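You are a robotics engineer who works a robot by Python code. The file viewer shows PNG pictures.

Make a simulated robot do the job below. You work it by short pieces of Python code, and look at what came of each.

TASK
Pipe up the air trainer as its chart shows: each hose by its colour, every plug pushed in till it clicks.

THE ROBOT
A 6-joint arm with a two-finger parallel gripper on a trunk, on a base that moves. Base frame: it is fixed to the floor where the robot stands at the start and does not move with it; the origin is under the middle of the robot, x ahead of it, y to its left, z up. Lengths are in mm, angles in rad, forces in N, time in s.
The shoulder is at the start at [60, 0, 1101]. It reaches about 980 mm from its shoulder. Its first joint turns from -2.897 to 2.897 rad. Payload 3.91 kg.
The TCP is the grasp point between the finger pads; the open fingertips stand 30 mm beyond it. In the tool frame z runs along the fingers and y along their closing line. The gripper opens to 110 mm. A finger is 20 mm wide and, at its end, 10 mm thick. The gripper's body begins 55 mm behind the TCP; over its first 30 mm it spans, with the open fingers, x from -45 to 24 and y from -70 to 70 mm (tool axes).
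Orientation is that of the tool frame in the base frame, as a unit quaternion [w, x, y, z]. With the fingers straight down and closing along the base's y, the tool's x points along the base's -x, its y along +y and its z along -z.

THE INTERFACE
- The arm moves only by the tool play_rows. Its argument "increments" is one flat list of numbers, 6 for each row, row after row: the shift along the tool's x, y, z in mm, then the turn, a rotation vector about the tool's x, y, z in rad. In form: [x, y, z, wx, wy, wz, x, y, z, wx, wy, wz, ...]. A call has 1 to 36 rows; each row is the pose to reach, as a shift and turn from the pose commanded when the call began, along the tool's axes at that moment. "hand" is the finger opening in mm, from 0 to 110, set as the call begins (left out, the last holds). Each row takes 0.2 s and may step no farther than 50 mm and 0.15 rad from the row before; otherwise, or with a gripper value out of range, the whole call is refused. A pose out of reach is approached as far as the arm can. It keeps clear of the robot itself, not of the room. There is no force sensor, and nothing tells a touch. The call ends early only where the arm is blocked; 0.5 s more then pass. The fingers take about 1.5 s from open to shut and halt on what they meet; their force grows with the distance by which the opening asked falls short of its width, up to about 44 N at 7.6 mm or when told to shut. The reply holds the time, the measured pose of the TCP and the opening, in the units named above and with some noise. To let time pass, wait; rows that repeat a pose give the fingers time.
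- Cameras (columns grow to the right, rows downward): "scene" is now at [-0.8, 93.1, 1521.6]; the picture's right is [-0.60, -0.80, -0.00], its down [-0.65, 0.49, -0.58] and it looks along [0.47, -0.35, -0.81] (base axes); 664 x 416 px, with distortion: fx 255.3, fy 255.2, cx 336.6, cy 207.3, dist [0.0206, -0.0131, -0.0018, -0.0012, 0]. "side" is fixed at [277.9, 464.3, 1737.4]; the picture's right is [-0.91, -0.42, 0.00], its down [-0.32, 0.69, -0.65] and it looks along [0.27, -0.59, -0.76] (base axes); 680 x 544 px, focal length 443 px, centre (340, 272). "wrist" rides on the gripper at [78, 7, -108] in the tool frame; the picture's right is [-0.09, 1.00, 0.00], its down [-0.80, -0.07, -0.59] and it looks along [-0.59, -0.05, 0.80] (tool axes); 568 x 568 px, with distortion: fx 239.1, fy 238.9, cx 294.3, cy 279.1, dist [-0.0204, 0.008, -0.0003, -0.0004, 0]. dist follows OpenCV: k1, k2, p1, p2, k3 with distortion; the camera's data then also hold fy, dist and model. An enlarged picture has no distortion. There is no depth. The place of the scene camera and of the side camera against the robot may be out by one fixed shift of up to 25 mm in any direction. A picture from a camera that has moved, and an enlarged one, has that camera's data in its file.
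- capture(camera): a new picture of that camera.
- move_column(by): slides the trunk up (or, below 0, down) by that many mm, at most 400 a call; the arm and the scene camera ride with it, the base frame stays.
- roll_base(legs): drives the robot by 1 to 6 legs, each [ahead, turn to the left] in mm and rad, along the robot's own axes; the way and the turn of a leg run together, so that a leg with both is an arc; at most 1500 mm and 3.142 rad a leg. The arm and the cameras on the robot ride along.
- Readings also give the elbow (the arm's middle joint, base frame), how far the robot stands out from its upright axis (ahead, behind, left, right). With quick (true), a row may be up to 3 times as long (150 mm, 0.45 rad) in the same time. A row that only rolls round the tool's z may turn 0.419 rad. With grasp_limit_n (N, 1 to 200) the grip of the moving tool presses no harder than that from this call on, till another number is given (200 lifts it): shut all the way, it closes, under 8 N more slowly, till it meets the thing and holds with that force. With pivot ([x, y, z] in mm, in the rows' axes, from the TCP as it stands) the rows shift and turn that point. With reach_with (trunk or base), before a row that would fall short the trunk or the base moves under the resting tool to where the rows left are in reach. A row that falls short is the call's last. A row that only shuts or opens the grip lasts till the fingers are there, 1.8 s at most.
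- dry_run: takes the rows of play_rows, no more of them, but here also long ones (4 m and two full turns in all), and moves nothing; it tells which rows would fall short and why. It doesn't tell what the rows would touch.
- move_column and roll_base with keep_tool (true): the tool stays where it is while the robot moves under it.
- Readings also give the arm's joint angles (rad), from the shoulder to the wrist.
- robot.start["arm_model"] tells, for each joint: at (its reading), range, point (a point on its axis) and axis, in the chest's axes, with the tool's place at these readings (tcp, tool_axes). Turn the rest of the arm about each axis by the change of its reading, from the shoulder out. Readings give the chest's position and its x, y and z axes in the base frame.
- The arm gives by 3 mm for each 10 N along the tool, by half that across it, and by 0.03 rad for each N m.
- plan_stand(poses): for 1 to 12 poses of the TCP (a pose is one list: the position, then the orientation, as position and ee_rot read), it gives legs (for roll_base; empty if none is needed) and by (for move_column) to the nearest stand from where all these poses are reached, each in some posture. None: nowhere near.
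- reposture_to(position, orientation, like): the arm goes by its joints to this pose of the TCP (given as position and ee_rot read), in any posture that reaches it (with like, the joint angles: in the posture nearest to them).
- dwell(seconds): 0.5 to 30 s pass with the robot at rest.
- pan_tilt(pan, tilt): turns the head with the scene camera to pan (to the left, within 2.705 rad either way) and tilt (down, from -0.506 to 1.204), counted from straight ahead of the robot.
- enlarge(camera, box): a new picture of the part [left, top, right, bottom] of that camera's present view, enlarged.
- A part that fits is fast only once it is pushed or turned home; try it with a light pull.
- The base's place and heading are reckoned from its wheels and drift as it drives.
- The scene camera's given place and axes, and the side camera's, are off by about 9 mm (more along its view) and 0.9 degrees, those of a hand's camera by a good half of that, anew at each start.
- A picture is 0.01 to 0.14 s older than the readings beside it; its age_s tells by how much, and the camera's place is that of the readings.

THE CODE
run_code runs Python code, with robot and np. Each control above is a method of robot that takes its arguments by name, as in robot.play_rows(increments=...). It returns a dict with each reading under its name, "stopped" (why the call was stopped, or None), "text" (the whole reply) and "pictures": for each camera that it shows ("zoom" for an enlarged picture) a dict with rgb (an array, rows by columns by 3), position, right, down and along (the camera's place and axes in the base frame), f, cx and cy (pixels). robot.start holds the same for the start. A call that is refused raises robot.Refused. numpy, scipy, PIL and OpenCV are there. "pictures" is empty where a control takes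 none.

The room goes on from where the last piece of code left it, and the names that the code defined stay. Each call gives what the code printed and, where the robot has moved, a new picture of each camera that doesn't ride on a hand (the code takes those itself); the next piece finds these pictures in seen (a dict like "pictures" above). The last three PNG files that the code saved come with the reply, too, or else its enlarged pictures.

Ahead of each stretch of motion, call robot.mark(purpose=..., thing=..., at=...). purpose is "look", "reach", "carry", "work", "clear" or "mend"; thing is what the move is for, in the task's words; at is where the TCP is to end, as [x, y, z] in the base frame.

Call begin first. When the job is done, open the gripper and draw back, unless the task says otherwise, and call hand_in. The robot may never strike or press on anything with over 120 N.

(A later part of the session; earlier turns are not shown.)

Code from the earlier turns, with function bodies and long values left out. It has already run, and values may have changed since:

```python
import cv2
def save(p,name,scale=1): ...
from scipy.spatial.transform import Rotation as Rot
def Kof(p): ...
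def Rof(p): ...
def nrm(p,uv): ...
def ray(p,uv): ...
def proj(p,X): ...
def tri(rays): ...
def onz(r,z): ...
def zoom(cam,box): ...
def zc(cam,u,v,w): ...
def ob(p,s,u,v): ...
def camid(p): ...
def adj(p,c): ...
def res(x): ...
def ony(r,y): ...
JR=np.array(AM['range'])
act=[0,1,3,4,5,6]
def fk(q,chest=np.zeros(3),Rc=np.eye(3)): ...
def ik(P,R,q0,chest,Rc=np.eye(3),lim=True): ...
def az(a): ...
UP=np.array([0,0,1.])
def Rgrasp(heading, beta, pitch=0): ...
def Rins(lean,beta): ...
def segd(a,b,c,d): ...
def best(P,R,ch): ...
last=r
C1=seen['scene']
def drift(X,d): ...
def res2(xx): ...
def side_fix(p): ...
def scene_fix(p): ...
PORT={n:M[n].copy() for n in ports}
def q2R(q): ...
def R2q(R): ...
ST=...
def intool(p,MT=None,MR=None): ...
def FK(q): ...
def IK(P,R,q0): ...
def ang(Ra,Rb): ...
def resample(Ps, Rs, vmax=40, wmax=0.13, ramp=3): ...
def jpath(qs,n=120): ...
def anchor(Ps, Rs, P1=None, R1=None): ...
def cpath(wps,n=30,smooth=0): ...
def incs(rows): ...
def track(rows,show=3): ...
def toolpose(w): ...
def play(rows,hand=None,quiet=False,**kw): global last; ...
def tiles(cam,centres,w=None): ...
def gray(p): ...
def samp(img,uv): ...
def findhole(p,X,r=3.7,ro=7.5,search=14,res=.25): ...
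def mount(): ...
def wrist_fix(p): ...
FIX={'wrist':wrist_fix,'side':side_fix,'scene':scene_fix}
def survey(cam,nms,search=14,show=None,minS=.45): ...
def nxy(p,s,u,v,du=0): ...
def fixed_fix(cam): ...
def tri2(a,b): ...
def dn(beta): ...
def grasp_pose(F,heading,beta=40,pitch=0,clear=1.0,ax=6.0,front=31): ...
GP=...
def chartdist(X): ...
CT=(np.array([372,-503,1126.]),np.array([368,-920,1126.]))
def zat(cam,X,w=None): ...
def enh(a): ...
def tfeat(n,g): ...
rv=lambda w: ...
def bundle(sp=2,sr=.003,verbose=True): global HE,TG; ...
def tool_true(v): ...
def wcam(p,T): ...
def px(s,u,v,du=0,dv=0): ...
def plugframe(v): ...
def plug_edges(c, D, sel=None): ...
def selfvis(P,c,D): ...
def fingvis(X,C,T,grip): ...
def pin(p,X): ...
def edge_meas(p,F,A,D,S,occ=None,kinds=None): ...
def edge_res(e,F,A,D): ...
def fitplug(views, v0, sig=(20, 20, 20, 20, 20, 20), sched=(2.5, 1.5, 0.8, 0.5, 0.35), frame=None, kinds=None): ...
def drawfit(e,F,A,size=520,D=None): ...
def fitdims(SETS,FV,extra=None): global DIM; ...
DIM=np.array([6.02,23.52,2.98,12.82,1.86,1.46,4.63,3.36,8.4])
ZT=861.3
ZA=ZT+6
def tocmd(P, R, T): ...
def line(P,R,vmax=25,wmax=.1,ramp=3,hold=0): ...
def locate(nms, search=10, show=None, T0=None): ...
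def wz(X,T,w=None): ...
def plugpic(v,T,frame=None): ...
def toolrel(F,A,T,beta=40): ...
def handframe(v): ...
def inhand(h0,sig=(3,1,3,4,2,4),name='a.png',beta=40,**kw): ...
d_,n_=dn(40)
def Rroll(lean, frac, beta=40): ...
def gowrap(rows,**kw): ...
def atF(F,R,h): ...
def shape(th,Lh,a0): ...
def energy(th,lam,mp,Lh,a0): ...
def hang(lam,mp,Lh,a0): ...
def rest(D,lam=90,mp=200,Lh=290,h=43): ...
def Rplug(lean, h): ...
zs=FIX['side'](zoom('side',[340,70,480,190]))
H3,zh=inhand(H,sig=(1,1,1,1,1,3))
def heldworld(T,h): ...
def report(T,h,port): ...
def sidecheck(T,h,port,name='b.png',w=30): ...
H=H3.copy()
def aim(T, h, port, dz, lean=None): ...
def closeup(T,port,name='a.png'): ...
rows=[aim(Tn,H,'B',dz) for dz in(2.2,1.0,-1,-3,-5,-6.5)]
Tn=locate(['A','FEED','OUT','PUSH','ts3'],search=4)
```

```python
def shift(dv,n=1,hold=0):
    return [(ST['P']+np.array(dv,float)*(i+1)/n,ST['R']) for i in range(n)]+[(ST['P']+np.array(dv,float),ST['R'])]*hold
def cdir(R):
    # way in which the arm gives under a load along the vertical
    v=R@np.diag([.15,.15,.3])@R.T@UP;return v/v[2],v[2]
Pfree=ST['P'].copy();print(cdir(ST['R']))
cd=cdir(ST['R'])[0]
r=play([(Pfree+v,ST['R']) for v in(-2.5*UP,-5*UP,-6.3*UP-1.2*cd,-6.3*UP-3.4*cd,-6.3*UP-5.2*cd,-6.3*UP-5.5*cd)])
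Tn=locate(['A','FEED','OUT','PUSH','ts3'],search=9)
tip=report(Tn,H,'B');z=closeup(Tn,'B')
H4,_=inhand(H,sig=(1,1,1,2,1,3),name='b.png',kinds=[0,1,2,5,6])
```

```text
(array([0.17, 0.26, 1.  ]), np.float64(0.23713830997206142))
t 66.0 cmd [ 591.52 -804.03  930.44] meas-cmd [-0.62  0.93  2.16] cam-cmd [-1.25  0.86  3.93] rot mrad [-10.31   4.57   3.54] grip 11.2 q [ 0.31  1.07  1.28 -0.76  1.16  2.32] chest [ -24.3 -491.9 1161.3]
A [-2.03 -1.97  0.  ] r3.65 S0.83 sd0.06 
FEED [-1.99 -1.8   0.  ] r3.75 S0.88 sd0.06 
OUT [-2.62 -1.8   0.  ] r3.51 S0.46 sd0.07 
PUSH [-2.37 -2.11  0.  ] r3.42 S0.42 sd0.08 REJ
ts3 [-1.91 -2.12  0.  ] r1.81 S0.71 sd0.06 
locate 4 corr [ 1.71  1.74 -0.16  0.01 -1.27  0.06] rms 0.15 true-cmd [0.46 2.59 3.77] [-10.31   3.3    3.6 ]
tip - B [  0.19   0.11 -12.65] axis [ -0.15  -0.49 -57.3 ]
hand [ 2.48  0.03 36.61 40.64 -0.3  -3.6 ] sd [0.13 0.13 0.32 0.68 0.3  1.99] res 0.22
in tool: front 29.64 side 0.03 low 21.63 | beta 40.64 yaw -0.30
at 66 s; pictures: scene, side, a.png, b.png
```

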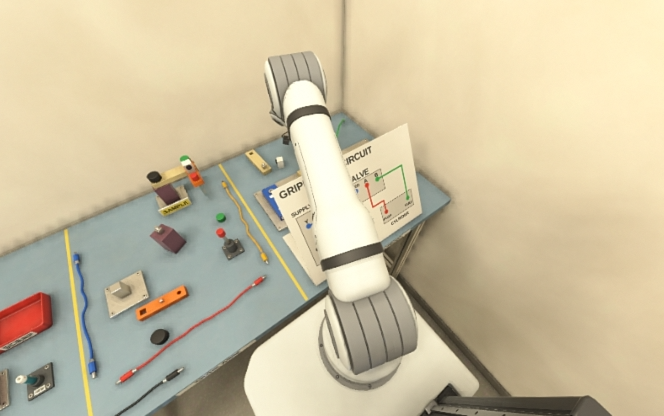

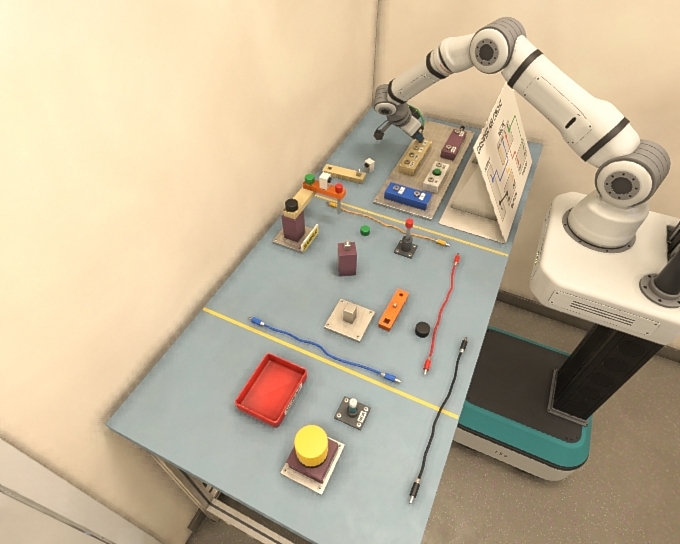

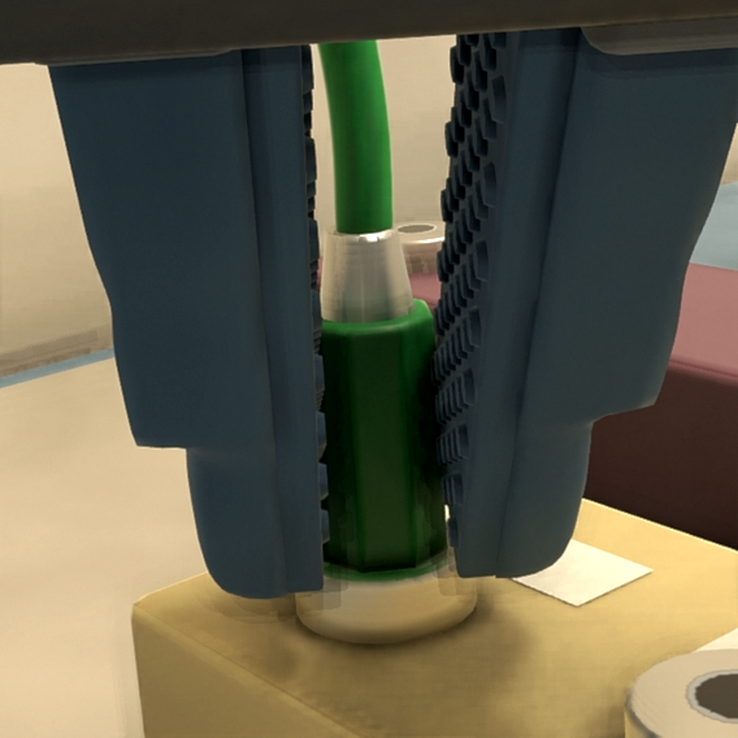

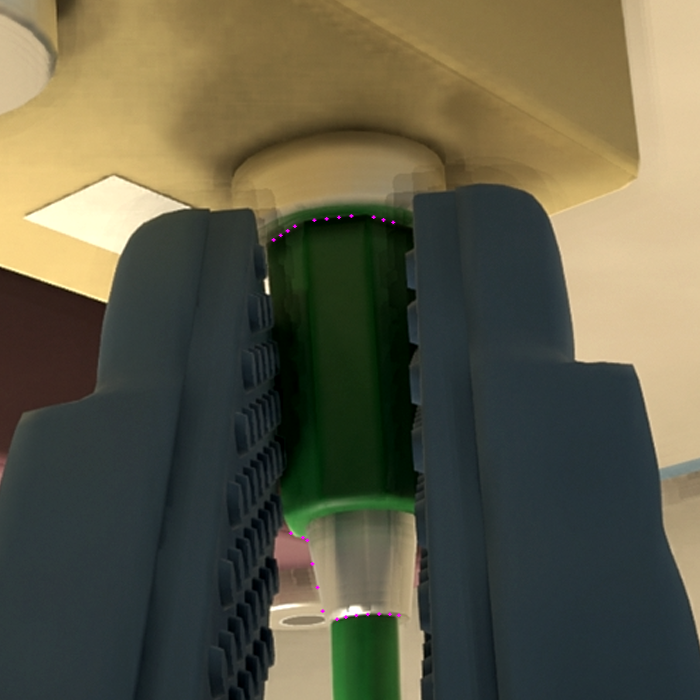

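```python
Pseat=Pfree-6.3*UP
r=play([(Pseat+v,ST['R']) for v in(-2*cd,1*cd,2.6*cd)])
Tn=locate(['A','FEED','OUT','PUSH','ts3'],search=9)
tip=report(Tn,H,'B');z=closeup(Tn,'B')
H4,_=inhand(H,sig=(1,1,1,2,1,3),name=None,kinds=[0,1,2,5,6])
```

```text
t 66.7 cmd [ 592.93 -801.93  938.54] meas-cmd [-2.13 -1.27 -5.84] cam-cmd [-3.42 -1.04 -4.08] rot mrad [-5.62  1.72  4.11] grip 11.2 q [ 0.32  1.06  1.29 -0.75  1.15  2.32] chest [ -22.  -492.5 1160. ]
A [-2.56 -1.57  0.  ] r3.65 S0.83 sd0.06 
FEED [-2.53 -1.44  0.  ] r3.75 S0.89 sd0.06 
OUT [-2.91 -1.39  0.  ] r3.51 S0.47 sd0.07 
PUSH [-2.71 -1.52  0.  ] r3.41 S0.42 sd0.08 REJ
ts3 [-2.57 -1.7   0.  ] r1.82 S0.72 sd0.07 
locate 4 corr [ 2.35  1.39 -0.13 -0.03 -0.66  0.49] rms 0.10 true-cmd [-1.07  0.35 -4.21] [-5.66  1.06  4.6 ]
tip - B [  0.19   0.15 -12.64] axis [ -0.03  -0.22 -57.3 ]
hand [ 2.48 -0.   36.64 40.58 -0.38 -3.21] sd [0.13 0.13 0.35 0.78 0.31 2.15] res 0.23
in tool: front 29.66 side -0.00 low 21.65 | beta 40.58 yaw -0.38
at 67 s; pictures: scene, side, a.png
```

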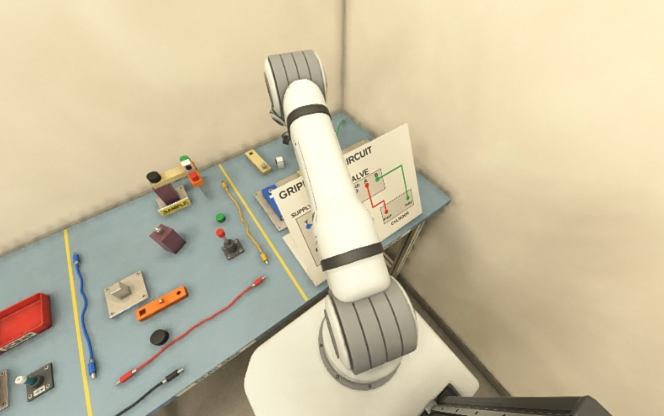

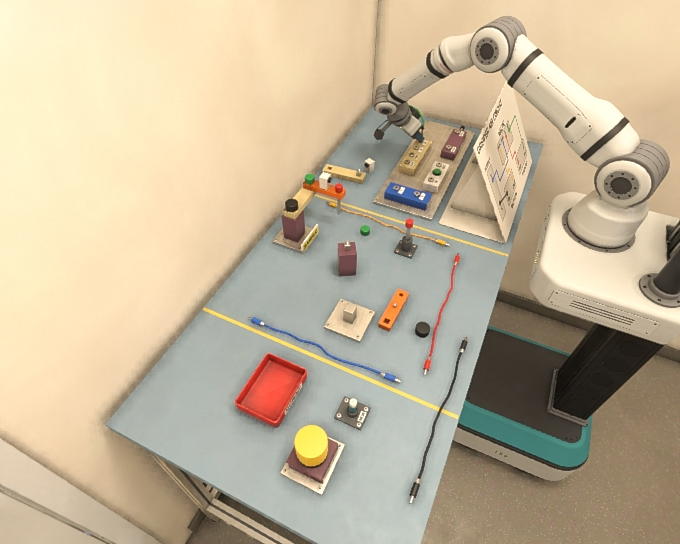

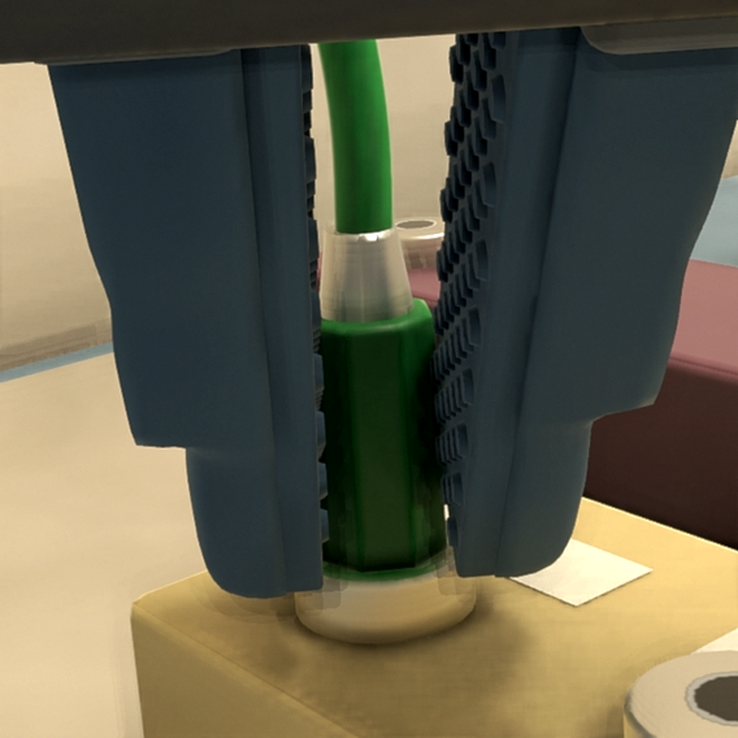

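```python
zs=FIX['scene'](zat('scene',[760,-990,880],60));save(zs,'a.png');zs2=FIX['side'](zat('side',[760,-990,880],60));save(zs2,'b.png')
Pg,Rg=grasp_pose([765,-998,ZA],-48)
def leave(Pn,back=55):
    return [(Pn-ST['R'][:,2]*back+[0,0,8],ST['R'])]
wps=[(Pseat,ST['R'])]+leave(Pseat)+[(np.array([660,-790,1060.]),Rroll(80,.7)),(np.array([705,-885,1070.]),Rroll(110,.35)),(Pg+[-10,12,115],Rroll(128,0))]
rows=resample(*cpath(wps[1:],smooth=14),vmax=32,wmax=.13,ramp=3);q=track(rows,2);print(len(rows));print(robot.dry_run(increments=incs(rows[:36]))['text'])
print(IK(Pg,Rg,q))
```

```text
0 [ 596. -797.  947.] [ 0.31  1.05  1.27 -0.73  1.18  2.31] e0.0 dq0.03 chart fore 193 tool 281
2 [ 613. -779.  985.] [ 0.27  1.01  1.24 -0.73  1.24  2.18] e0.0 dq0.12 chart fore 211 tool 280
4 [ 626. -779. 1006.] [ 0.25  0.98  1.24 -0.77  1.25  1.93] e0.0 dq0.12 chart fore 220 tool 282
6 [ 635. -781. 1022.] [ 0.25  0.96  1.24 -0.81  1.22  1.68] e0.0 dq0.12 chart fore 226 tool 285
8 [ 645. -786. 1035.] [ 0.25  0.94  1.25 -0.85  1.19  1.43] e0.0 dq0.12 chart fore 232 tool 289
10 [ 654. -793. 1046.] [ 0.25  0.92  1.25 -0.89  1.15  1.19] e0.0 dq0.12 chart fore 236 tool 294
12 [ 662. -803. 1055.] [ 0.26  0.91  1.26 -0.93  1.1   0.94] e0.0 dq0.12 chart fore 238 tool 300
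14 [ 671. -815. 1060.] [ 0.27  0.9   1.27 -0.98  1.03  0.7 ] e0.0 dq0.12 chart fore 239 tool 304
16 [ 679. -830. 1064.] [ 0.29  0.89  1.28 -1.02  0.96  0.47] e0.0 dq0.12 chart fore 238 tool 306
18 [ 686. -846. 1066.] [ 0.32  0.89  1.28 -1.07  0.88  0.23] e0.0 dq0.12 chart fore 236 tool 305
20 [ 694. -862. 1065.] [ 0.35  0.89  1.28 -1.11  0.79 -0.01] e0.0 dq0.12 chart fore 233 tool 300
22 [ 701. -878. 1062.] [ 0.38  0.9   1.28 -1.14  0.71 -0.26] e0.0 dq0.12 chart fore 228 tool 295
24 [ 708. -894. 1057.] [ 0.4   0.92  1.26 -1.16  0.64 -0.51] e0.0 dq0.12 chart fore 222 tool 289
26 [ 714. -910. 1048.] [ 0.43  0.94  1.24 -1.2   0.56 -0.75] e0.0 dq0.12 chart fore 214 tool 284
28 [ 720. -925. 1036.] [ 0.46  0.97  1.22 -1.24  0.49 -0.98] e0.0 dq0.11 chart fore 204 tool 278
30 [ 726. -940. 1023.] [ 0.49  1.01  1.19 -1.27  0.42 -1.22] e0.0 dq0.13 chart fore 193 tool 273
32 [ 731. -955. 1011.] [ 0.52  1.05  1.15 -1.25  0.34 -1.52] e0.0 dq0.16 chart fore 182 tool 269
34 [ 734. -963. 1004.] [ 0.53  1.07  1.12 -1.19  0.31 -1.71] e0.0 dq0.07 chart fore 177 tool 268
35
would fall short: row 27, 28, 29, 30, 31, 32, 33, 34, 35 (row 27: the arm is stretched; short by 8.0 mm and 3.979 rad; another posture of the arm reaches the last pose; with reach_with the robot looks for a place from which the rows are in reach)
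(array([ 0.55,  1.3 ,  0.  ,  0.96, -1.47,  0.22, -1.48]), np.float64(7.778629048972569e-12))
at 67 s; pictures: scene, side, a.png, b.png
```

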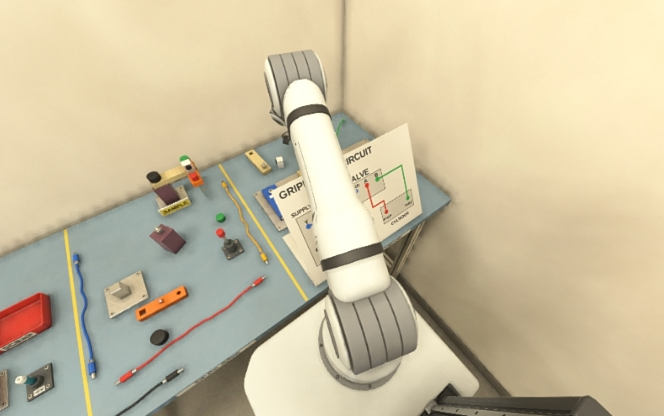

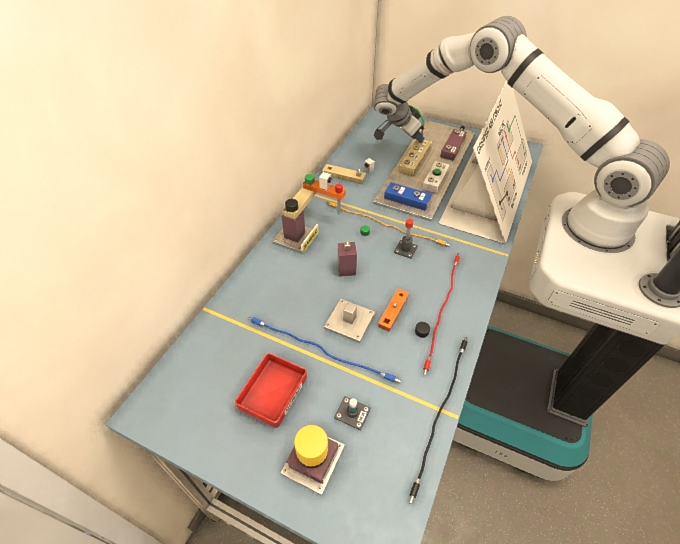

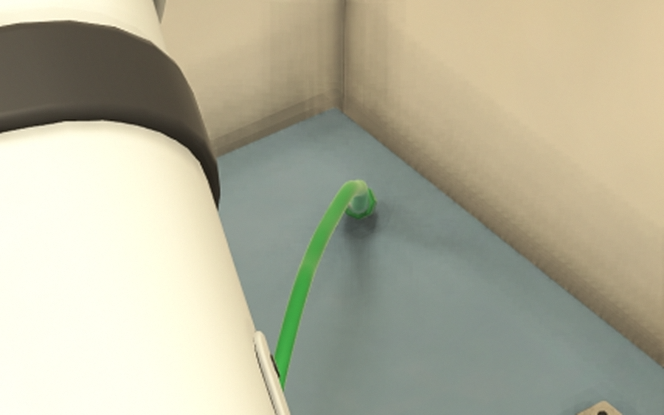

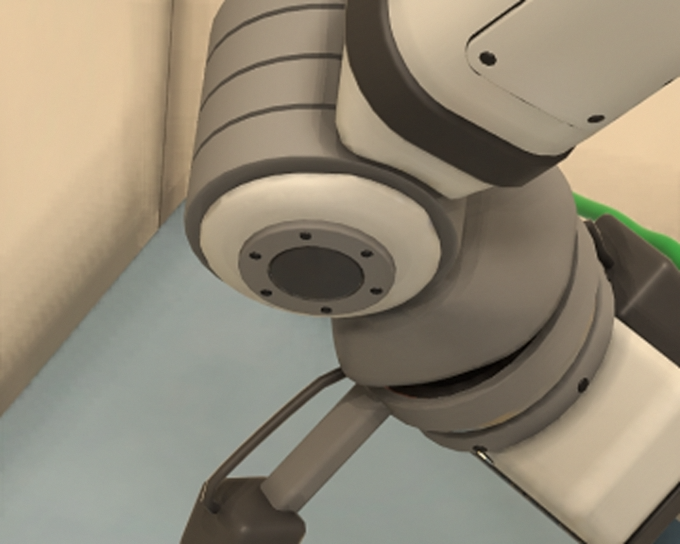

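```python
def incs(rows):
    out=[];prev=np.zeros(3)
    for P,R in rows:
        w=Rot.from_matrix(ST['R'].T@R).as_rotvec();a=np.linalg.norm(w)
        if a>1:
            w2=w*(1-2*np.pi/a)
            if np.linalg.norm(w2-prev)<np.linalg.norm(w-prev): w=w2
        prev=w;out+=list(ST['R'].T@(P-ST['P']))+list(w)
    return [float(v) for v in out]
def Rtilt(lean,tilt,frac):
    t=np.radians(tilt);z=-az(lean)*np.sin(t)-UP*np.cos(t);x=-az(lean)*np.cos(t)+UP*np.sin(t)
    return np.array([x,np.cross(z,x),z]).T@rv([0,0,np.pi*frac])
print(onz(ray(zs,(360,203)),880))
wps=leave(Pseat)+[(np.array([655,-800,1060.]),Rtilt(75,36,.7)),(np.array([690,-880,1075.]),Rtilt(105,30,.35)),(np.array([722,-952,1000.]),Rtilt(138,30,0))]
rows=resample(*cpath(wps,smooth=14),vmax=32,wmax=.135,ramp=3);q=track(rows,3);print(len(rows));print(robot.dry_run(increments=incs(rows[:36]))['text'])
```

```text
[  755.68 -1000.58   880.  ]
0 [ 596. -797.  947.] [ 0.31  1.05  1.27 -0.73  1.18  2.31] e0.0 dq0.03 chart fore 193 tool 281
3 [ 620. -780.  998.] [ 0.27  0.98  1.24 -0.73  1.23  2.03] e0.0 dq0.14 chart fore 218 tool 280
6 [ 635. -787. 1025.] [ 0.27  0.94  1.23 -0.74  1.2   1.6 ] e0.0 dq0.14 chart fore 230 tool 283
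9 [ 648. -798. 1045.] [ 0.29  0.92  1.22 -0.75  1.14  1.17] e0.0 dq0.14 chart fore 240 tool 289
12 [ 659. -814. 1058.] [ 0.31  0.9   1.22 -0.75  1.07  0.75] e0.0 dq0.14 chart fore 246 tool 296
15 [ 669. -832. 1066.] [ 0.34  0.88  1.21 -0.74  0.98  0.31] e0.0 dq0.15 chart fore 248 tool 301
18 [ 678. -852. 1069.] [ 0.38  0.88  1.2  -0.7   0.89 -0.15] e0.0 dq0.15 chart fore 248 tool 304
21 [ 687. -872. 1066.] [ 0.42  0.89  1.17 -0.65  0.81 -0.62] e0.0 dq0.16 chart fore 244 tool 305
24 [ 695. -892. 1058.] [ 0.45  0.92  1.14 -0.59  0.73 -1.09] e0.0 dq0.16 chart fore 235 tool 302
27 [ 703. -910. 1043.] [ 0.49  0.96  1.11 -0.51  0.65 -1.58] e0.0 dq0.16 chart fore 223 tool 295
30 [ 711. -928. 1025.] [ 0.53  1.    1.07 -0.39  0.58 -2.1 ] e0.0 dq0.18 chart fore 208 tool 286
33 [ 719. -946. 1006.] [ 0.57  1.07  0.97 -0.2   0.58 -2.69] e0.0 dq0.20 chart fore 190 tool 282
35 [ 722. -952. 1000.] [ 0.58  1.1   0.93 -0.14  0.6  -2.88] e0.0 dq0.06 chart fore 184 tool 282
36
every row is in reach
at 67 s; pictures: scene, side
```

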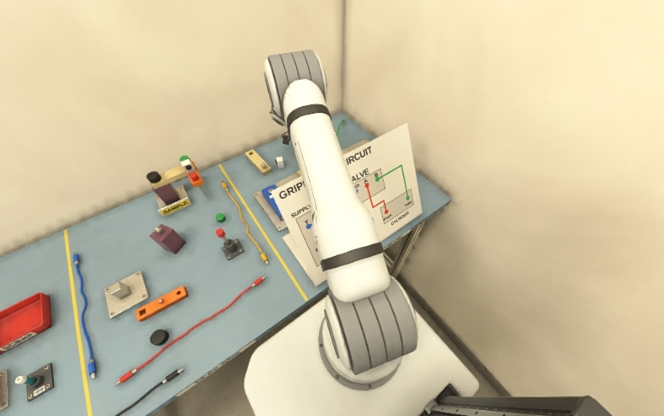

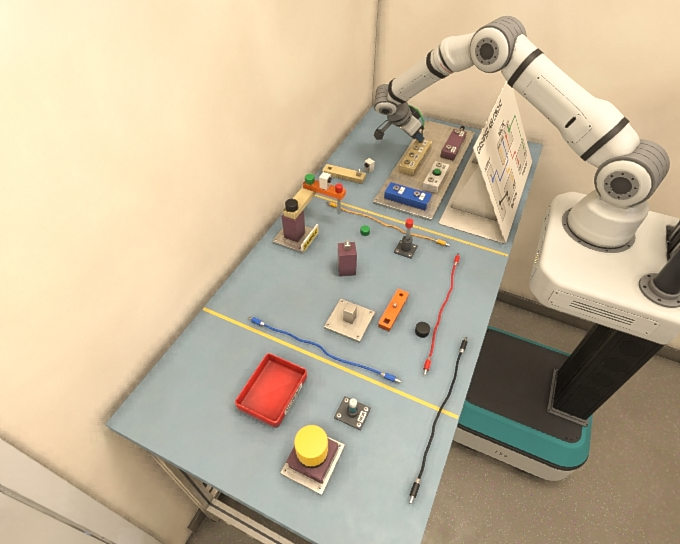

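```python
robot.mark(purpose='clear',thing='green plug in valve B',at=[float(v) for v in wps[0][0]])
r=play([(Pseat,ST['R'])]*2,hand=30)
wps=leave(Pseat)+[(np.array([655,-800,1060.]),Rtilt(75,36,.7)),(np.array([695,-890,1060.]),Rtilt(115,30,.25))]
rows=resample(*cpath(wps,smooth=14),vmax=32,wmax=.135,ramp=3)
robot.mark(purpose='reach',thing='second green plug',at=[722,-960,910])
r=gowrap(rows)
zs=FIX['side'](zoom('side',[340,70,480,190]));save(zs,'b.png',1.5)
Wv=robot.capture(camera='wrist')['pictures']['wrist'];save(Wv,'a.png',1.5)
zs3=FIX['scene'](zat('scene',[760,-990,880],60));save(zs3,'c.png')
```

```text
t 67.4 cmd [ 592.48 -802.6   935.94] meas-cmd [-1.88 -1.2  -3.74] cam-cmd [-1.91 -0.78 -2.64] rot mrad [-3.81  2.06 -5.03] grip 30.1 q [ 0.32  1.07  1.28 -0.75  1.16  2.32] chest [ -22.3 -492.2 1160.3]
t 72.9 cmd [ 689.81 -878.32 1060.  ] meas-cmd [-2.91 -1.48 -1.6 ] cam-cmd [-1.57  0.3  -1.29] rot mrad [-0.74  2.89  0.29] grip 30.1 q [ 0.44  0.89  1.2  -0.62  0.72 -0.99] chest [ -22.4 -492.2 1160.3]
t 73.9 cmd [ 695. -890. 1060.] meas-cmd [-2.7 -1.5 -3.5] cam-cmd [-1.23 -0.12 -3.54] rot mrad [-0.86  1.21 -0.25] grip 30.1 q [ 0.47  0.92  1.14 -0.49  0.72 -1.37] chest [ -22.3 -492.1 1160.3]
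at 74 s; pictures: scene, side, b.png, a.png, c.png
```

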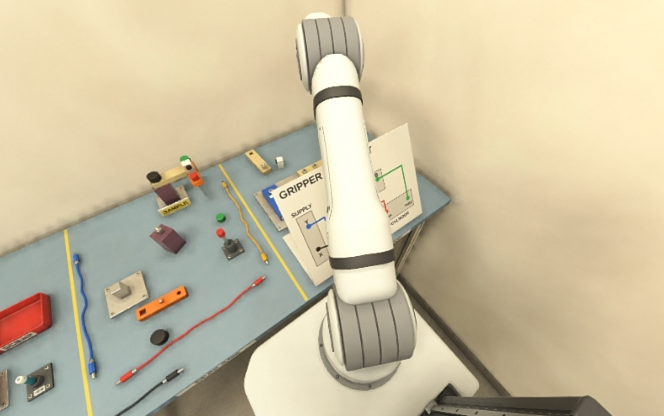

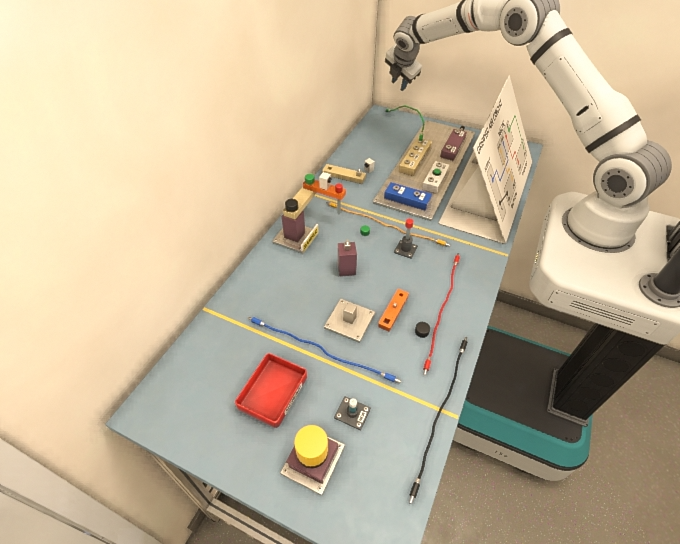

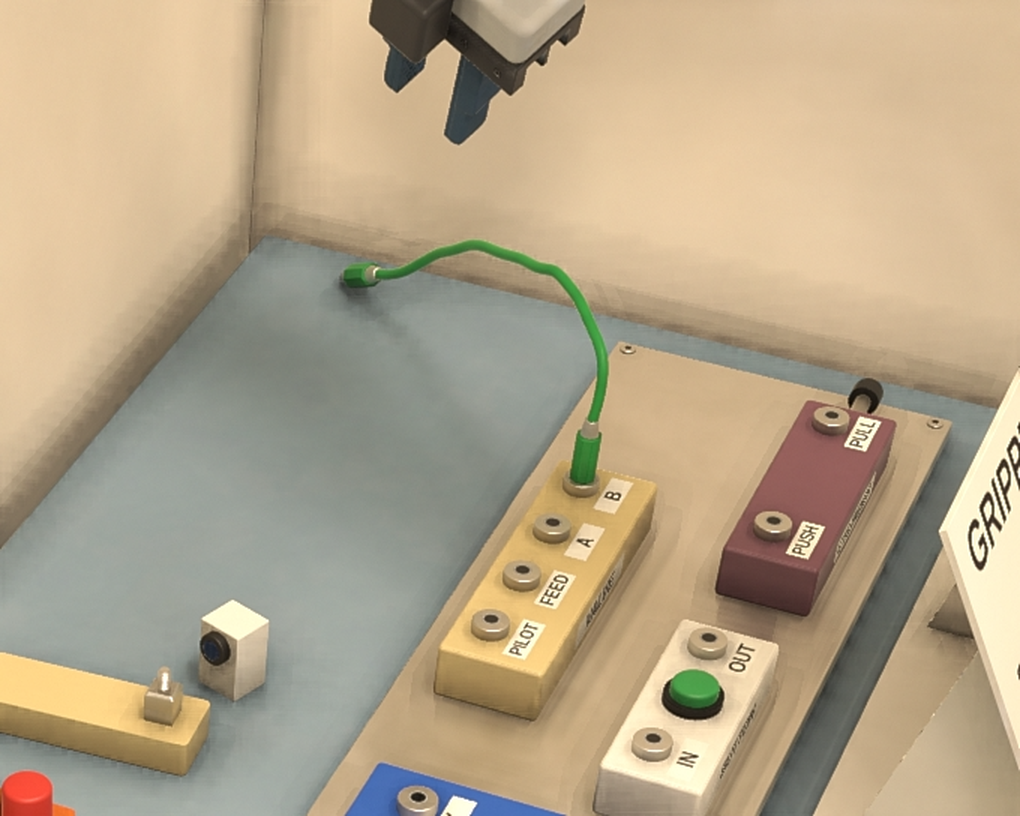

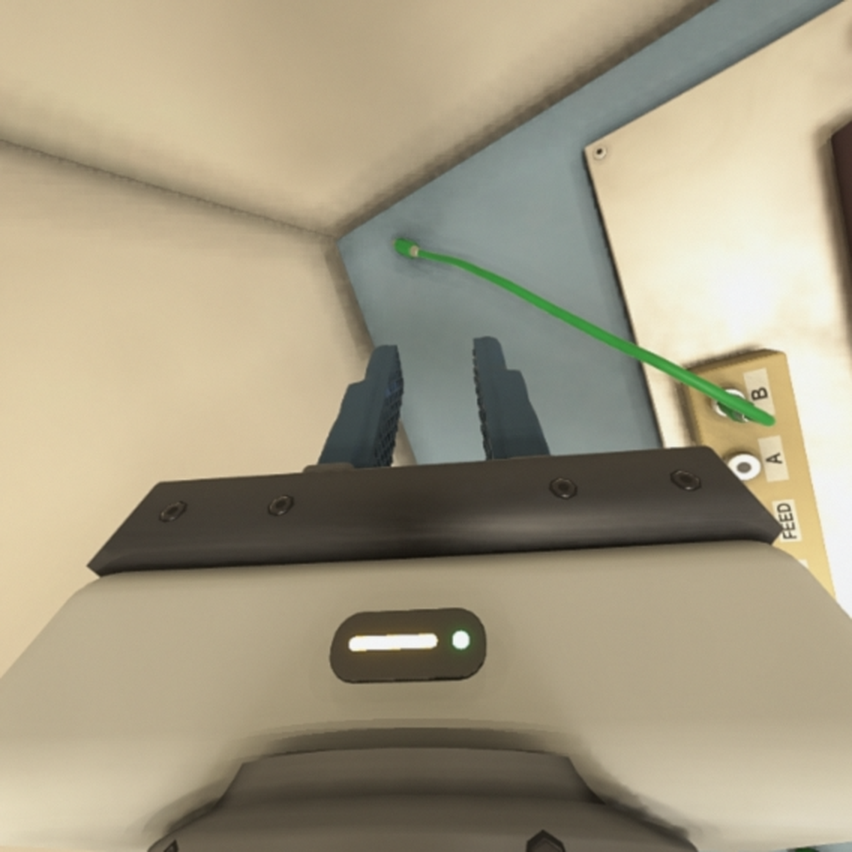

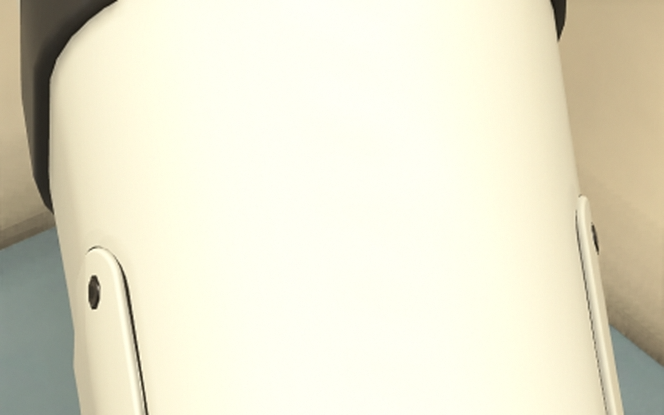

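```python
def play(rows,hand=None,quiet=False,**kw):
    global last
    while rows:
        part,rows=rows[:36],rows[36:];a=dict(kw)
        if hand is not None: a['hand']=float(hand)
        r=robot.play_rows(increments=incs(part),**a);last=r
        ST['q']=np.array(r['joint angles']);ST['ch']=np.array(r['chest position']);ST['Rc']=np.array(r['chest axes']).T
        ST['P'],ST['R']=part[-1];Pm,Rm=np.array(r['position']),q2R(r['ee_rot'])
        if not quiet and not rows: print('t',r['clock'],'cmd',ST['P'],'meas-cmd',Pm-ST['P'],'rot mrad',1000*Rot.from_matrix(Rm@ST['R'].T).as_rotvec(),'grip',r['grip_width'],'q',ST['q'][act])
        if r['stopped']:
            print('STOPPED',r['stopped'],r['text']);ST['P'],ST['R']=Pm,Rm;return r
    return r
def gowrap(rows,**kw):
    t=robot.dry_run(increments=incs(rows if len(rows)<=36 else [rows[int(i)] for i in np.linspace(0,len(rows)-1,36)]))['text']
    if 'every row is in reach' not in t: print('NOT RUN:',t);return None
    return play(rows,**kw)
Tn=locate(['A','ts3'],search=8)
a=wcam(zc('wrist',272,166,60),Tn);b=FIX['side'](zat('side',[765,-1000,880],25))
save(np.hstack([a['rgb'],cv2.resize(b['rgb'],(710,568))]),'a.png',1.2)
```

```text
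A [-0.74 -1.02  0.  ] r3.82 S0.74 sd0.05 
ts3 [-1.06 -0.61  0.  ] r1.80 S1.04 sd0.07 
locate 2 corr [ 0.91  0.72  0.61  0.73 -0.49  0.9 ] rms 0.03 true-cmd [-0.32  0.6  -2.93] [-0.13  0.72  0.65]
at 74 s; pictures: a.png
```

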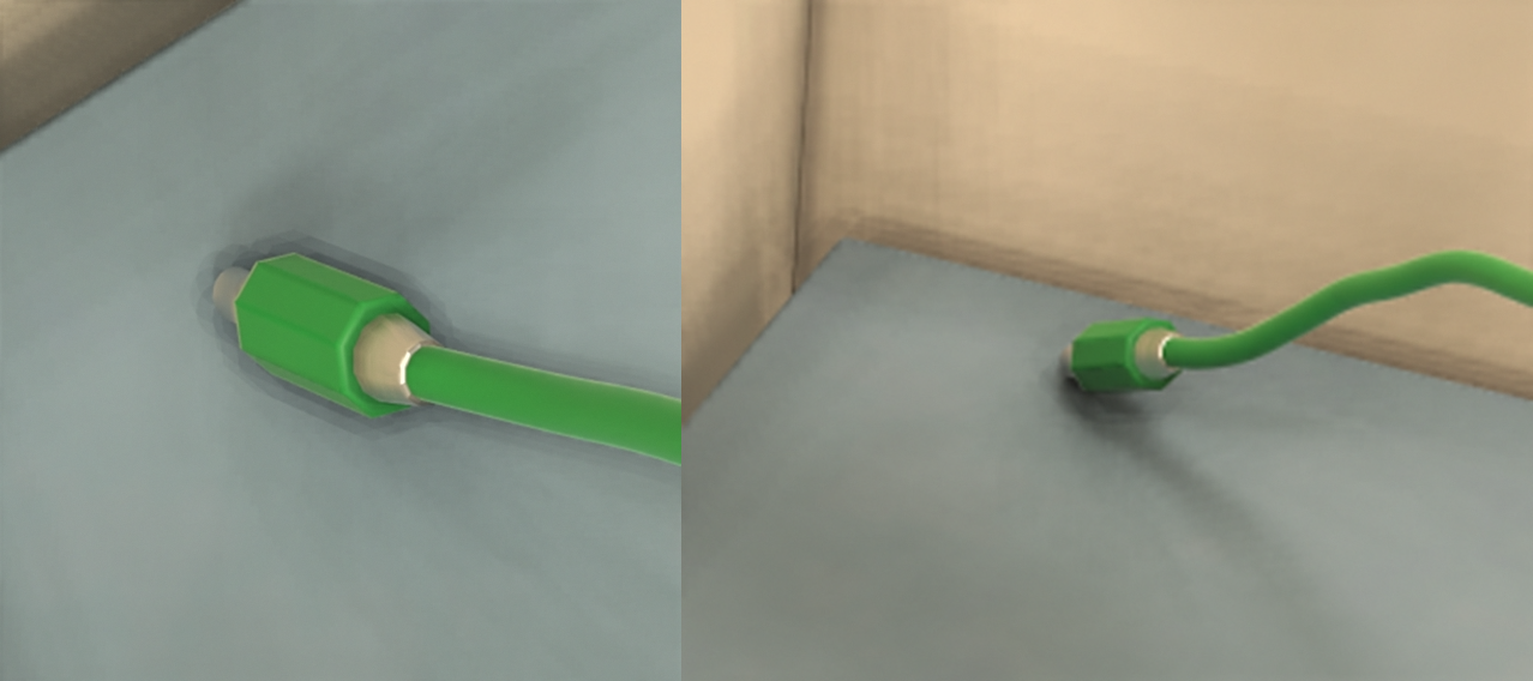

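```python
def from2(tip,col):
    d=tip-col;L=np.linalg.norm(d);d/=L;print('length',round(L,1));return np.r_[(tip+col)/2+d*(44.7/2-12.8),np.degrees(np.arctan2(d[1],d[0])),np.degrees(np.arcsin(-d[2])),0]
def multifit(views,v0,**kw):
    out=[]
    for ro in(-15,0,15):
        v=np.array(v0,float);v[5]=ro;o=fitplug(views,v,**kw);out.append((o[3],o))
    return min(out,key=lambda t:t[0])[1]
kb=680/710
t1,e1=tri([ray(a,px(1.2,228,286)),ray(b,np.array(px(1.2,1072,362,681.6))*kb)]);t2,e2=tri([ray(a,px(1.2,422,374)),ray(b,np.array(px(1.2,1172,351,681.6))*kb)]);print(t1,e1,t2,e2)
v,sd,E,m=multifit([(a,None),(b,None)],from2(t1,t2),sched=(1.5,.8,.5,.35));print(v,sd,m,'tip z',(v[:3]+12.8*plugframe(v)[1][:,0])[2]-ZT)
save(np.hstack([drawfit(e,*plugframe(v)) for e in E]),'a.png')
def grasp2(v,beta,front=None,low=None):
    d,n=dn(beta);R=Rgrasp(v[3],beta,v[4]);lead=d@[10,0,30]
    front=max(lead+.8,30.5) if front is None else front
    if low is None: low=n@[-10,0,30]-9
    P=v[:3]-R@(front*d+low*n);c=min((P+R@[x,0,30])[2] for x in(-10,10))-ZT
    if c<1.2: P=P-R@n*(1.2-c)/np.cos(np.radians(v[4]))
    print('beta',beta,'front %.1f low %.1f clearance %.1f'%(front,(R.T@(v[:3]-P))@n,min((P+R@[x,0,30])[2] for x in(-10,10))-ZT));return P,R
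for be in(20,25,30,35,40):
    P,R=grasp2(v,be);print(P,IK(P,R,[.55,1.2,0,.9,-.3,.5,-2.6]))
```

```text
[  779.24 -1021.41   861.79] [0.2075781837007633, 0.2075781837009698] [ 750.64 -994.42  884.22] [0.036167474101530886, 0.03616747410153459]
length 45.3
[  770.8  -1012.89   868.57   -42.09    29.44   -26.04] [0.05 0.05 0.06 0.12 0.12 1.15] 0.8226888654128317 tip z 0.9786466032188628
beta 20 front 32.4 low 10.7 clearance 3.2
[ 753.75 -997.48  893.78] (array([ 0.6 ,  1.4 ,  0.  ,  0.67, -0.25,  0.38, -2.81]), np.float64(2.8578785432368206e-13))
beta 25 front 32.2 low 12.7 clearance 4.0
[ 754.63 -998.28  895.5 ] (array([ 0.6 ,  1.47,  0.  ,  0.48, -0.15,  0.58, -2.91]), np.float64(1.7955676081518336e-13))
beta 30 front 31.8 low 14.7 clearance 4.7
[ 755.61 -999.16  896.96] (array([ 0.61,  1.59,  0.  ,  0.2 , -0.09,  0.81, -2.96]), np.float64(5.212025395742268))
beta 35 front 31.1 low 16.4 clearance 5.5
[  756.68 -1000.13   898.14] (array([ 0.61,  1.58,  0.  ,  0.2 , -0.07,  0.87, -2.98]), np.float64(17.193241109799445))
beta 40 front 30.5 low 17.9 clearance 6.3
[  757.64 -1000.99   899.19] (array([ 0.61,  1.57,  0.  ,  0.2 , -0.05,  0.92, -2.99]), np.float64(29.33399508215519))
at 74 s; pictures: a.png
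```

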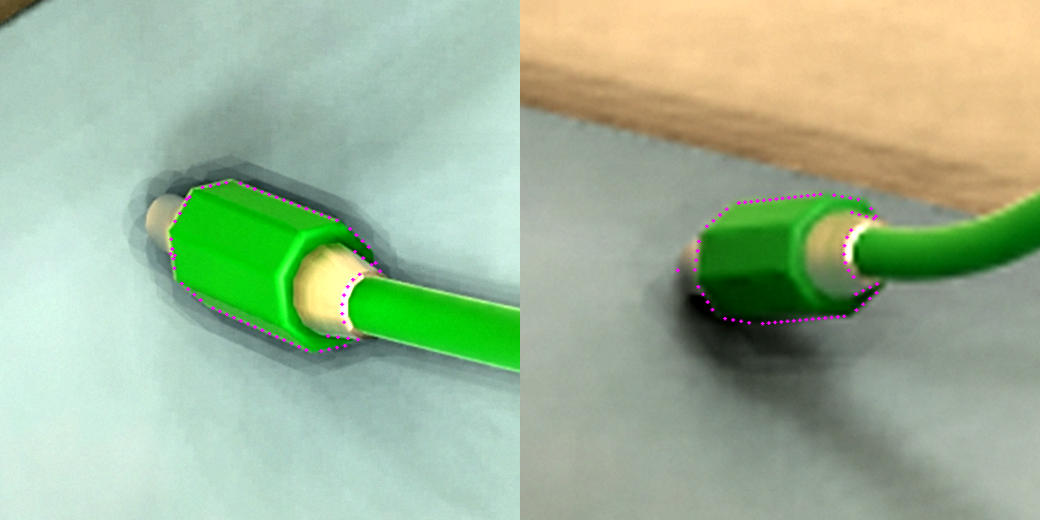

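```python
vg=v.copy();vg[5]=19;Pg,Rg=grasp2(vg,25);Pp=Pg-Rg[:,2]*22+[0,0,22]
def extent(rows):
    X=np.array([P+GP@R.T for P,R in rows]).reshape(-1,3);return 'xmax %.0f ymin %.0f zmin %.0f chart %.0f'%(X[:,0].max(),X[:,1].min(),X[:,2].min(),chartdist(X))
Pc=Pp-(Tn[0]-ST['P'])
rows=resample(*cpath([(Pc+[-22,25,55],Rtilt(133,34,.04)),(Pc,Rg)],smooth=14),vmax=25,wmax=.12);track(rows);print(extent(rows),extent([(Pg,Rg)]))
robot.mark(purpose='reach',thing='second green plug',at=[float(x) for x in Pg])
r=gowrap(rows,hand=26)
def camT(): return toolpose(robot.capture(camera='wrist')['pictures']['wrist'])
Tn=locate(['ts3'],search=8)
zq=plugpic(vg,Tn);v,sd,E,m=fitplug([(zq,(Tn,26))],vg,sig=(4,4,4,4,4,6));print(v,sd,m);toolrel(*plugframe(v),Tn,25);save(drawfit(E[0],*plugframe(v),700),'a.png')
save(zoom('side',[340,70,480,190]),'b.png',1.3)
```

```text
beta 25 front 32.2 low 12.7 clearance 4.0
0 [ 696. -893. 1057.] [ 0.47  0.92  1.13 -0.49  0.72 -1.41] e0.0 dq0.04 chart fore 235 tool 300
3 [ 705. -916. 1037.] [ 0.5   0.97  1.1  -0.48  0.63 -1.73] e0.0 dq0.12 chart fore 218 tool 292
6 [ 715. -943. 1013.] [ 0.54  1.05  1.03 -0.4   0.56 -2.15] e0.0 dq0.15 chart fore 197 tool 283
9 [ 730. -972.  977.] [ 0.58  1.17  0.88 -0.26  0.52 -2.63] e0.0 dq0.17 chart fore 164 tool 281
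12 [ 745. -990.  938.] [ 0.6   1.31  0.7  -0.16  0.52 -2.89] e0.0 dq0.04 chart fore 130 tool 289
xmax 785 ymin -1030 zmin 908 chart 240 xmax 794 ymin -1038 zmin 865 chart 334
t 76.9 cmd [ 745.46 -990.3   938.33] meas-cmd [-2.26 -1.5  -2.63] rot mrad [ 1.77 -2.56  3.12] grip 26.2 q [ 0.6   1.31  0.71 -0.16  0.52 -2.89]
ts3 [ 6.3  -7.78  0.  ] r1.65 S0.75 sd0.43 REJ
locate 0 corr [0. 0. 0. 0. 0. 0.]  true-cmd [-2.6   0.87 -1.88] [ 1.69 -0.23  0.39]
[  769.96 -1012.89   868.79   -42.36    28.11    24.06] [0.12 0.07 0.6  0.08 0.28 1.97] 0.417130873012878
in tool: front 64.51 side -0.65 low 41.23 | beta 26.39 yaw 0.29
at 77 s; pictures: scene, side, a.png, b.png
```

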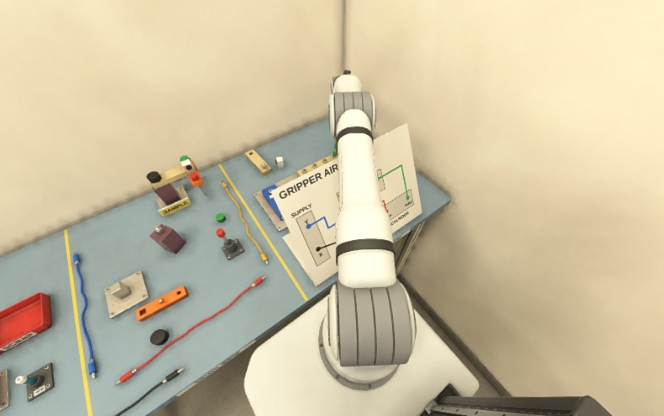

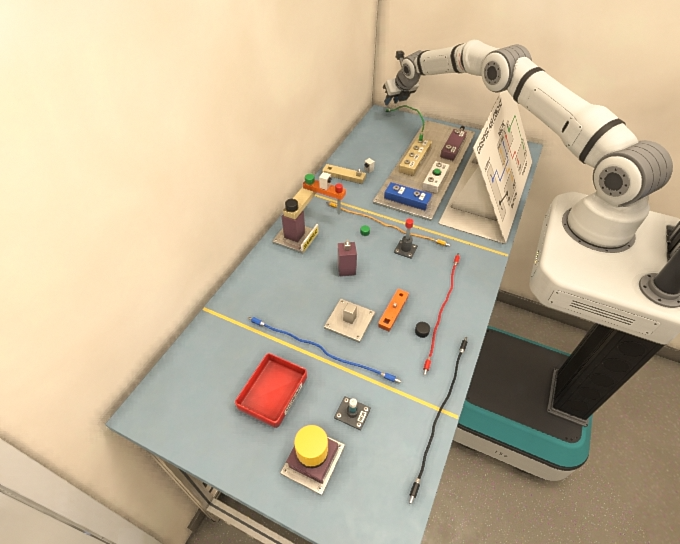

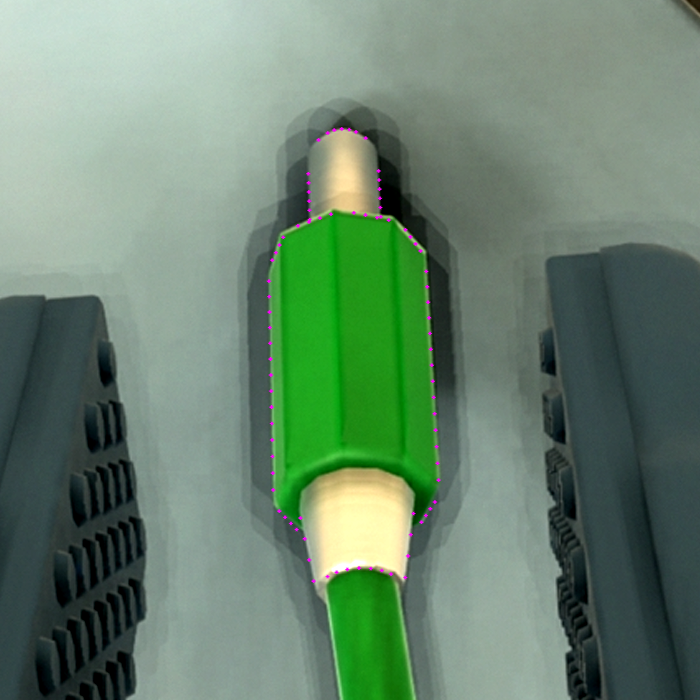

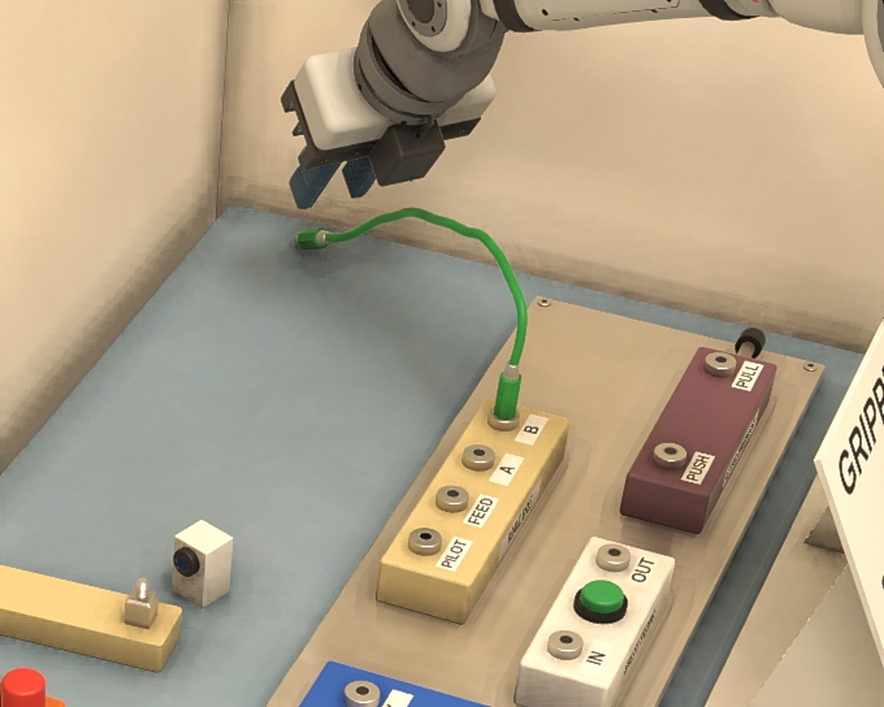

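```python
def armclear(q):
    pts=FK(q)[2];return segd(pts[1],pts[3],*CT),segd(pts[3],pts[5],*CT),segd(pts[4],pts[5],*CT)
print('now',armclear(ST['q']),'at grasp',armclear(IK(Pg,Rg,ST['q'])[0]))
robot.mark(purpose='reach',thing='second green plug',at=[float(x) for x in Pg])
r=robot.roll_base(legs=[[55,0]],keep_tool=True);last=r;print(r['text'])
ST['q']=np.array(r['joint angles']);ST['ch']=np.array(r['chest position']);ST['Rc']=np.array(r['chest axes']).T
print('at grasp',armclear(IK(Pg,Rg,ST['q'])[0]),np.array(r['position'])-ST['P'])
Tn=camT();print(Tn[0]-ST['P'],1000*Rot.from_matrix(Tn[1]@ST['R'].T).as_rotvec())
zq=plugpic(v,Tn);v2,sd,E,m=fitplug([(zq,(Tn,26))],v,sig=(4,4,4,4,4,6),sched=(4,2.5,1.5,.8,.5,.35));print(v2,sd,m);toolrel(*plugframe(v2),Tn,25);save(drawfit(E[0],*plugframe(v2),500),'a.png')
```

```text
now (np.float64(100.2687556689613), np.float64(91.45140626214582), np.float64(129.30298803750037)) at grasp (np.float64(37.72488826523536), np.float64(35.82614087195371), np.float64(107.50970801576457))
clock: 78.5
position: [742.8, -991.7, 936.2]
ee_rot: [0.108, 0.889, -0.341, 0.286]
grip_width: 26.2
joint angles: [0.649, 1.148, 0.0, 1.052, -0.166, 0.325, -2.908]
elbow: [396.9, -719.3, 1288.3]
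trunk travel left (down, up): [-586.0, 24.0]
robot x, y, heading: [25.3, -491.8, 0.007]
stands out: [742.0, 260.0, 263.0, 538.0]
chest position: [31.5, -492.5, 1160.9]
chest axes: [[1.0, 0.0074, -0.0004], [-0.0074, 1.0, 0.0], [0.0004, 0.0, 1.0]]
head pan, tilt: [-0.644, 0.948]
at grasp (np.float64(107.1256058724804), np.float64(120.12893225963754), np.float64(156.35033592385332)) [-2.66 -1.4  -2.13]
[-4.45  0.8  -1.88] [ 1.12 -2.12  0.02]
[  767.89 -1013.12   868.25   -42.36    28.01    24.28] [0.12 0.07 0.56 0.08 0.27 2.02] 0.3545953547928242
in tool: front 64.64 side -0.34 low 41.86 | beta 26.38 yaw 0.30
at 78 s; pictures: scene, side, a.png
```

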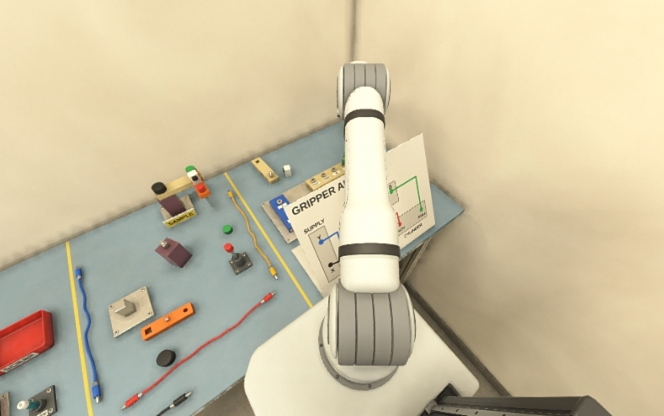

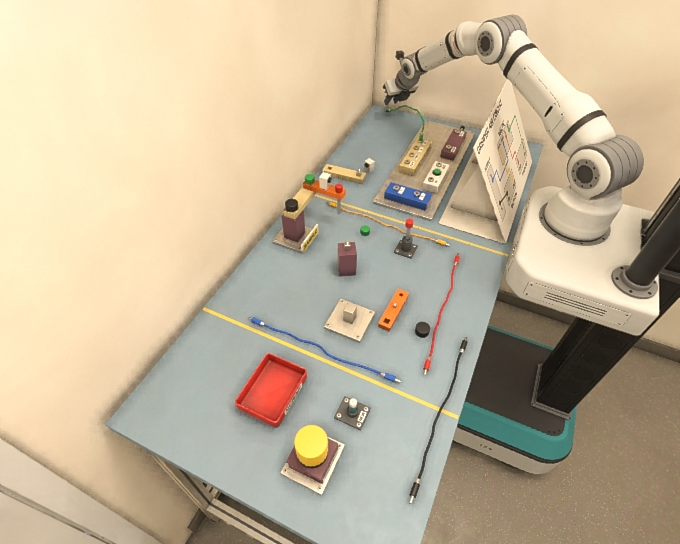

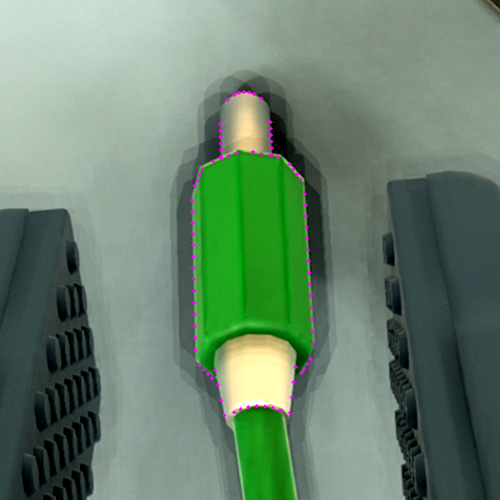

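```python
def check(rows,verbose=False):
    q=ST['q'].copy();ac=1e9;emax=0;dq=0;mar=9
    idx=list(range(0,len(rows),2))+[len(rows)-1]
    for i in idx:
        q2,e=IK(*rows[i],q);dq=max(dq,np.abs(q2-q).max()/2);q=q2;emax=max(emax,e);c=armclear(q);ac=min(ac,c[0],c[1]);mar=min(mar,(q-JR[:,0])[act].min(),(JR[:,1]-q)[act].min())
        if verbose: print(i,rows[i][0].round(),q[act],np.round(c))
    print('rows',len(rows),'ik err %.1f max dq %.2f joint margin %.2f arm-chart %.0f'%(emax,dq,mar,ac),extent(rows),'q end',q[act]);return emax<.5 and ac>85
def go(rows,**kw):
    if not check(rows): print('NOT RUN');return None
    return gowrap(rows,**kw)
Cn=robot.capture(camera='scene')['pictures']['scene']
_c=FIX['scene'](C1);SCT=Rof(C1).T@(_c['position']-C1['position']);SCR=Rof(C1).T@Rof(_c)
def scene_fix2(p):
    q=dict(p);R=Rof(p);q['position']=p['position']+R@SCT;q['right'],q['down'],q['along']=(R@SCR).T;return q
FIX['scene']=scene_fix2
v=v2.copy();Pg,Rg=grasp2(v,24)
r=go(line(*tocmd(Pg,Rg,Tn),vmax=12))
Tn=camT();zq=plugpic(v,Tn);v2,sd,E,m=fitplug([(zq,(Tn,26))],v,sig=(4,4,4,4,4,6),sched=(4,2.5,1.5,.8,.5,.35));print(v2,sd,m);toolrel(*plugframe(v2),Tn,24);save(drawfit(E[0],*plugframe(v2),600),'a.png')
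save(zoom('side',[350,20,570,200]),'b.png',1.4)
```

```text
beta 24 front 32.3 low 12.3 clearance 3.2
rows 6 ik err 0.0 max dq 0.02 joint margin 0.11 arm-chart 110 xmax 795 ymin -1039 zmin 866 chart 308 q end [ 0.64  1.25  0.97 -0.25  0.27 -2.82]
t 80.2 cmd [ 755.56 -998.63  896.18] meas-cmd [-2.26 -1.47 -2.58] rot mrad [ 0.73 -3.46 -2.9 ] grip 26.2 q [ 0.65  1.25  0.97 -0.24  0.26 -2.82]
[  771.65 -1015.41   866.03   -42.2     17.34    21.98] [0.07 0.04 0.31 0.07 0.28 1.71] 0.35471119925465266
in tool: front 36.52 side 0.30 low 10.66 | beta 34.73 yaw -0.33
at 80 s; pictures: scene, side, a.png, b.png
```

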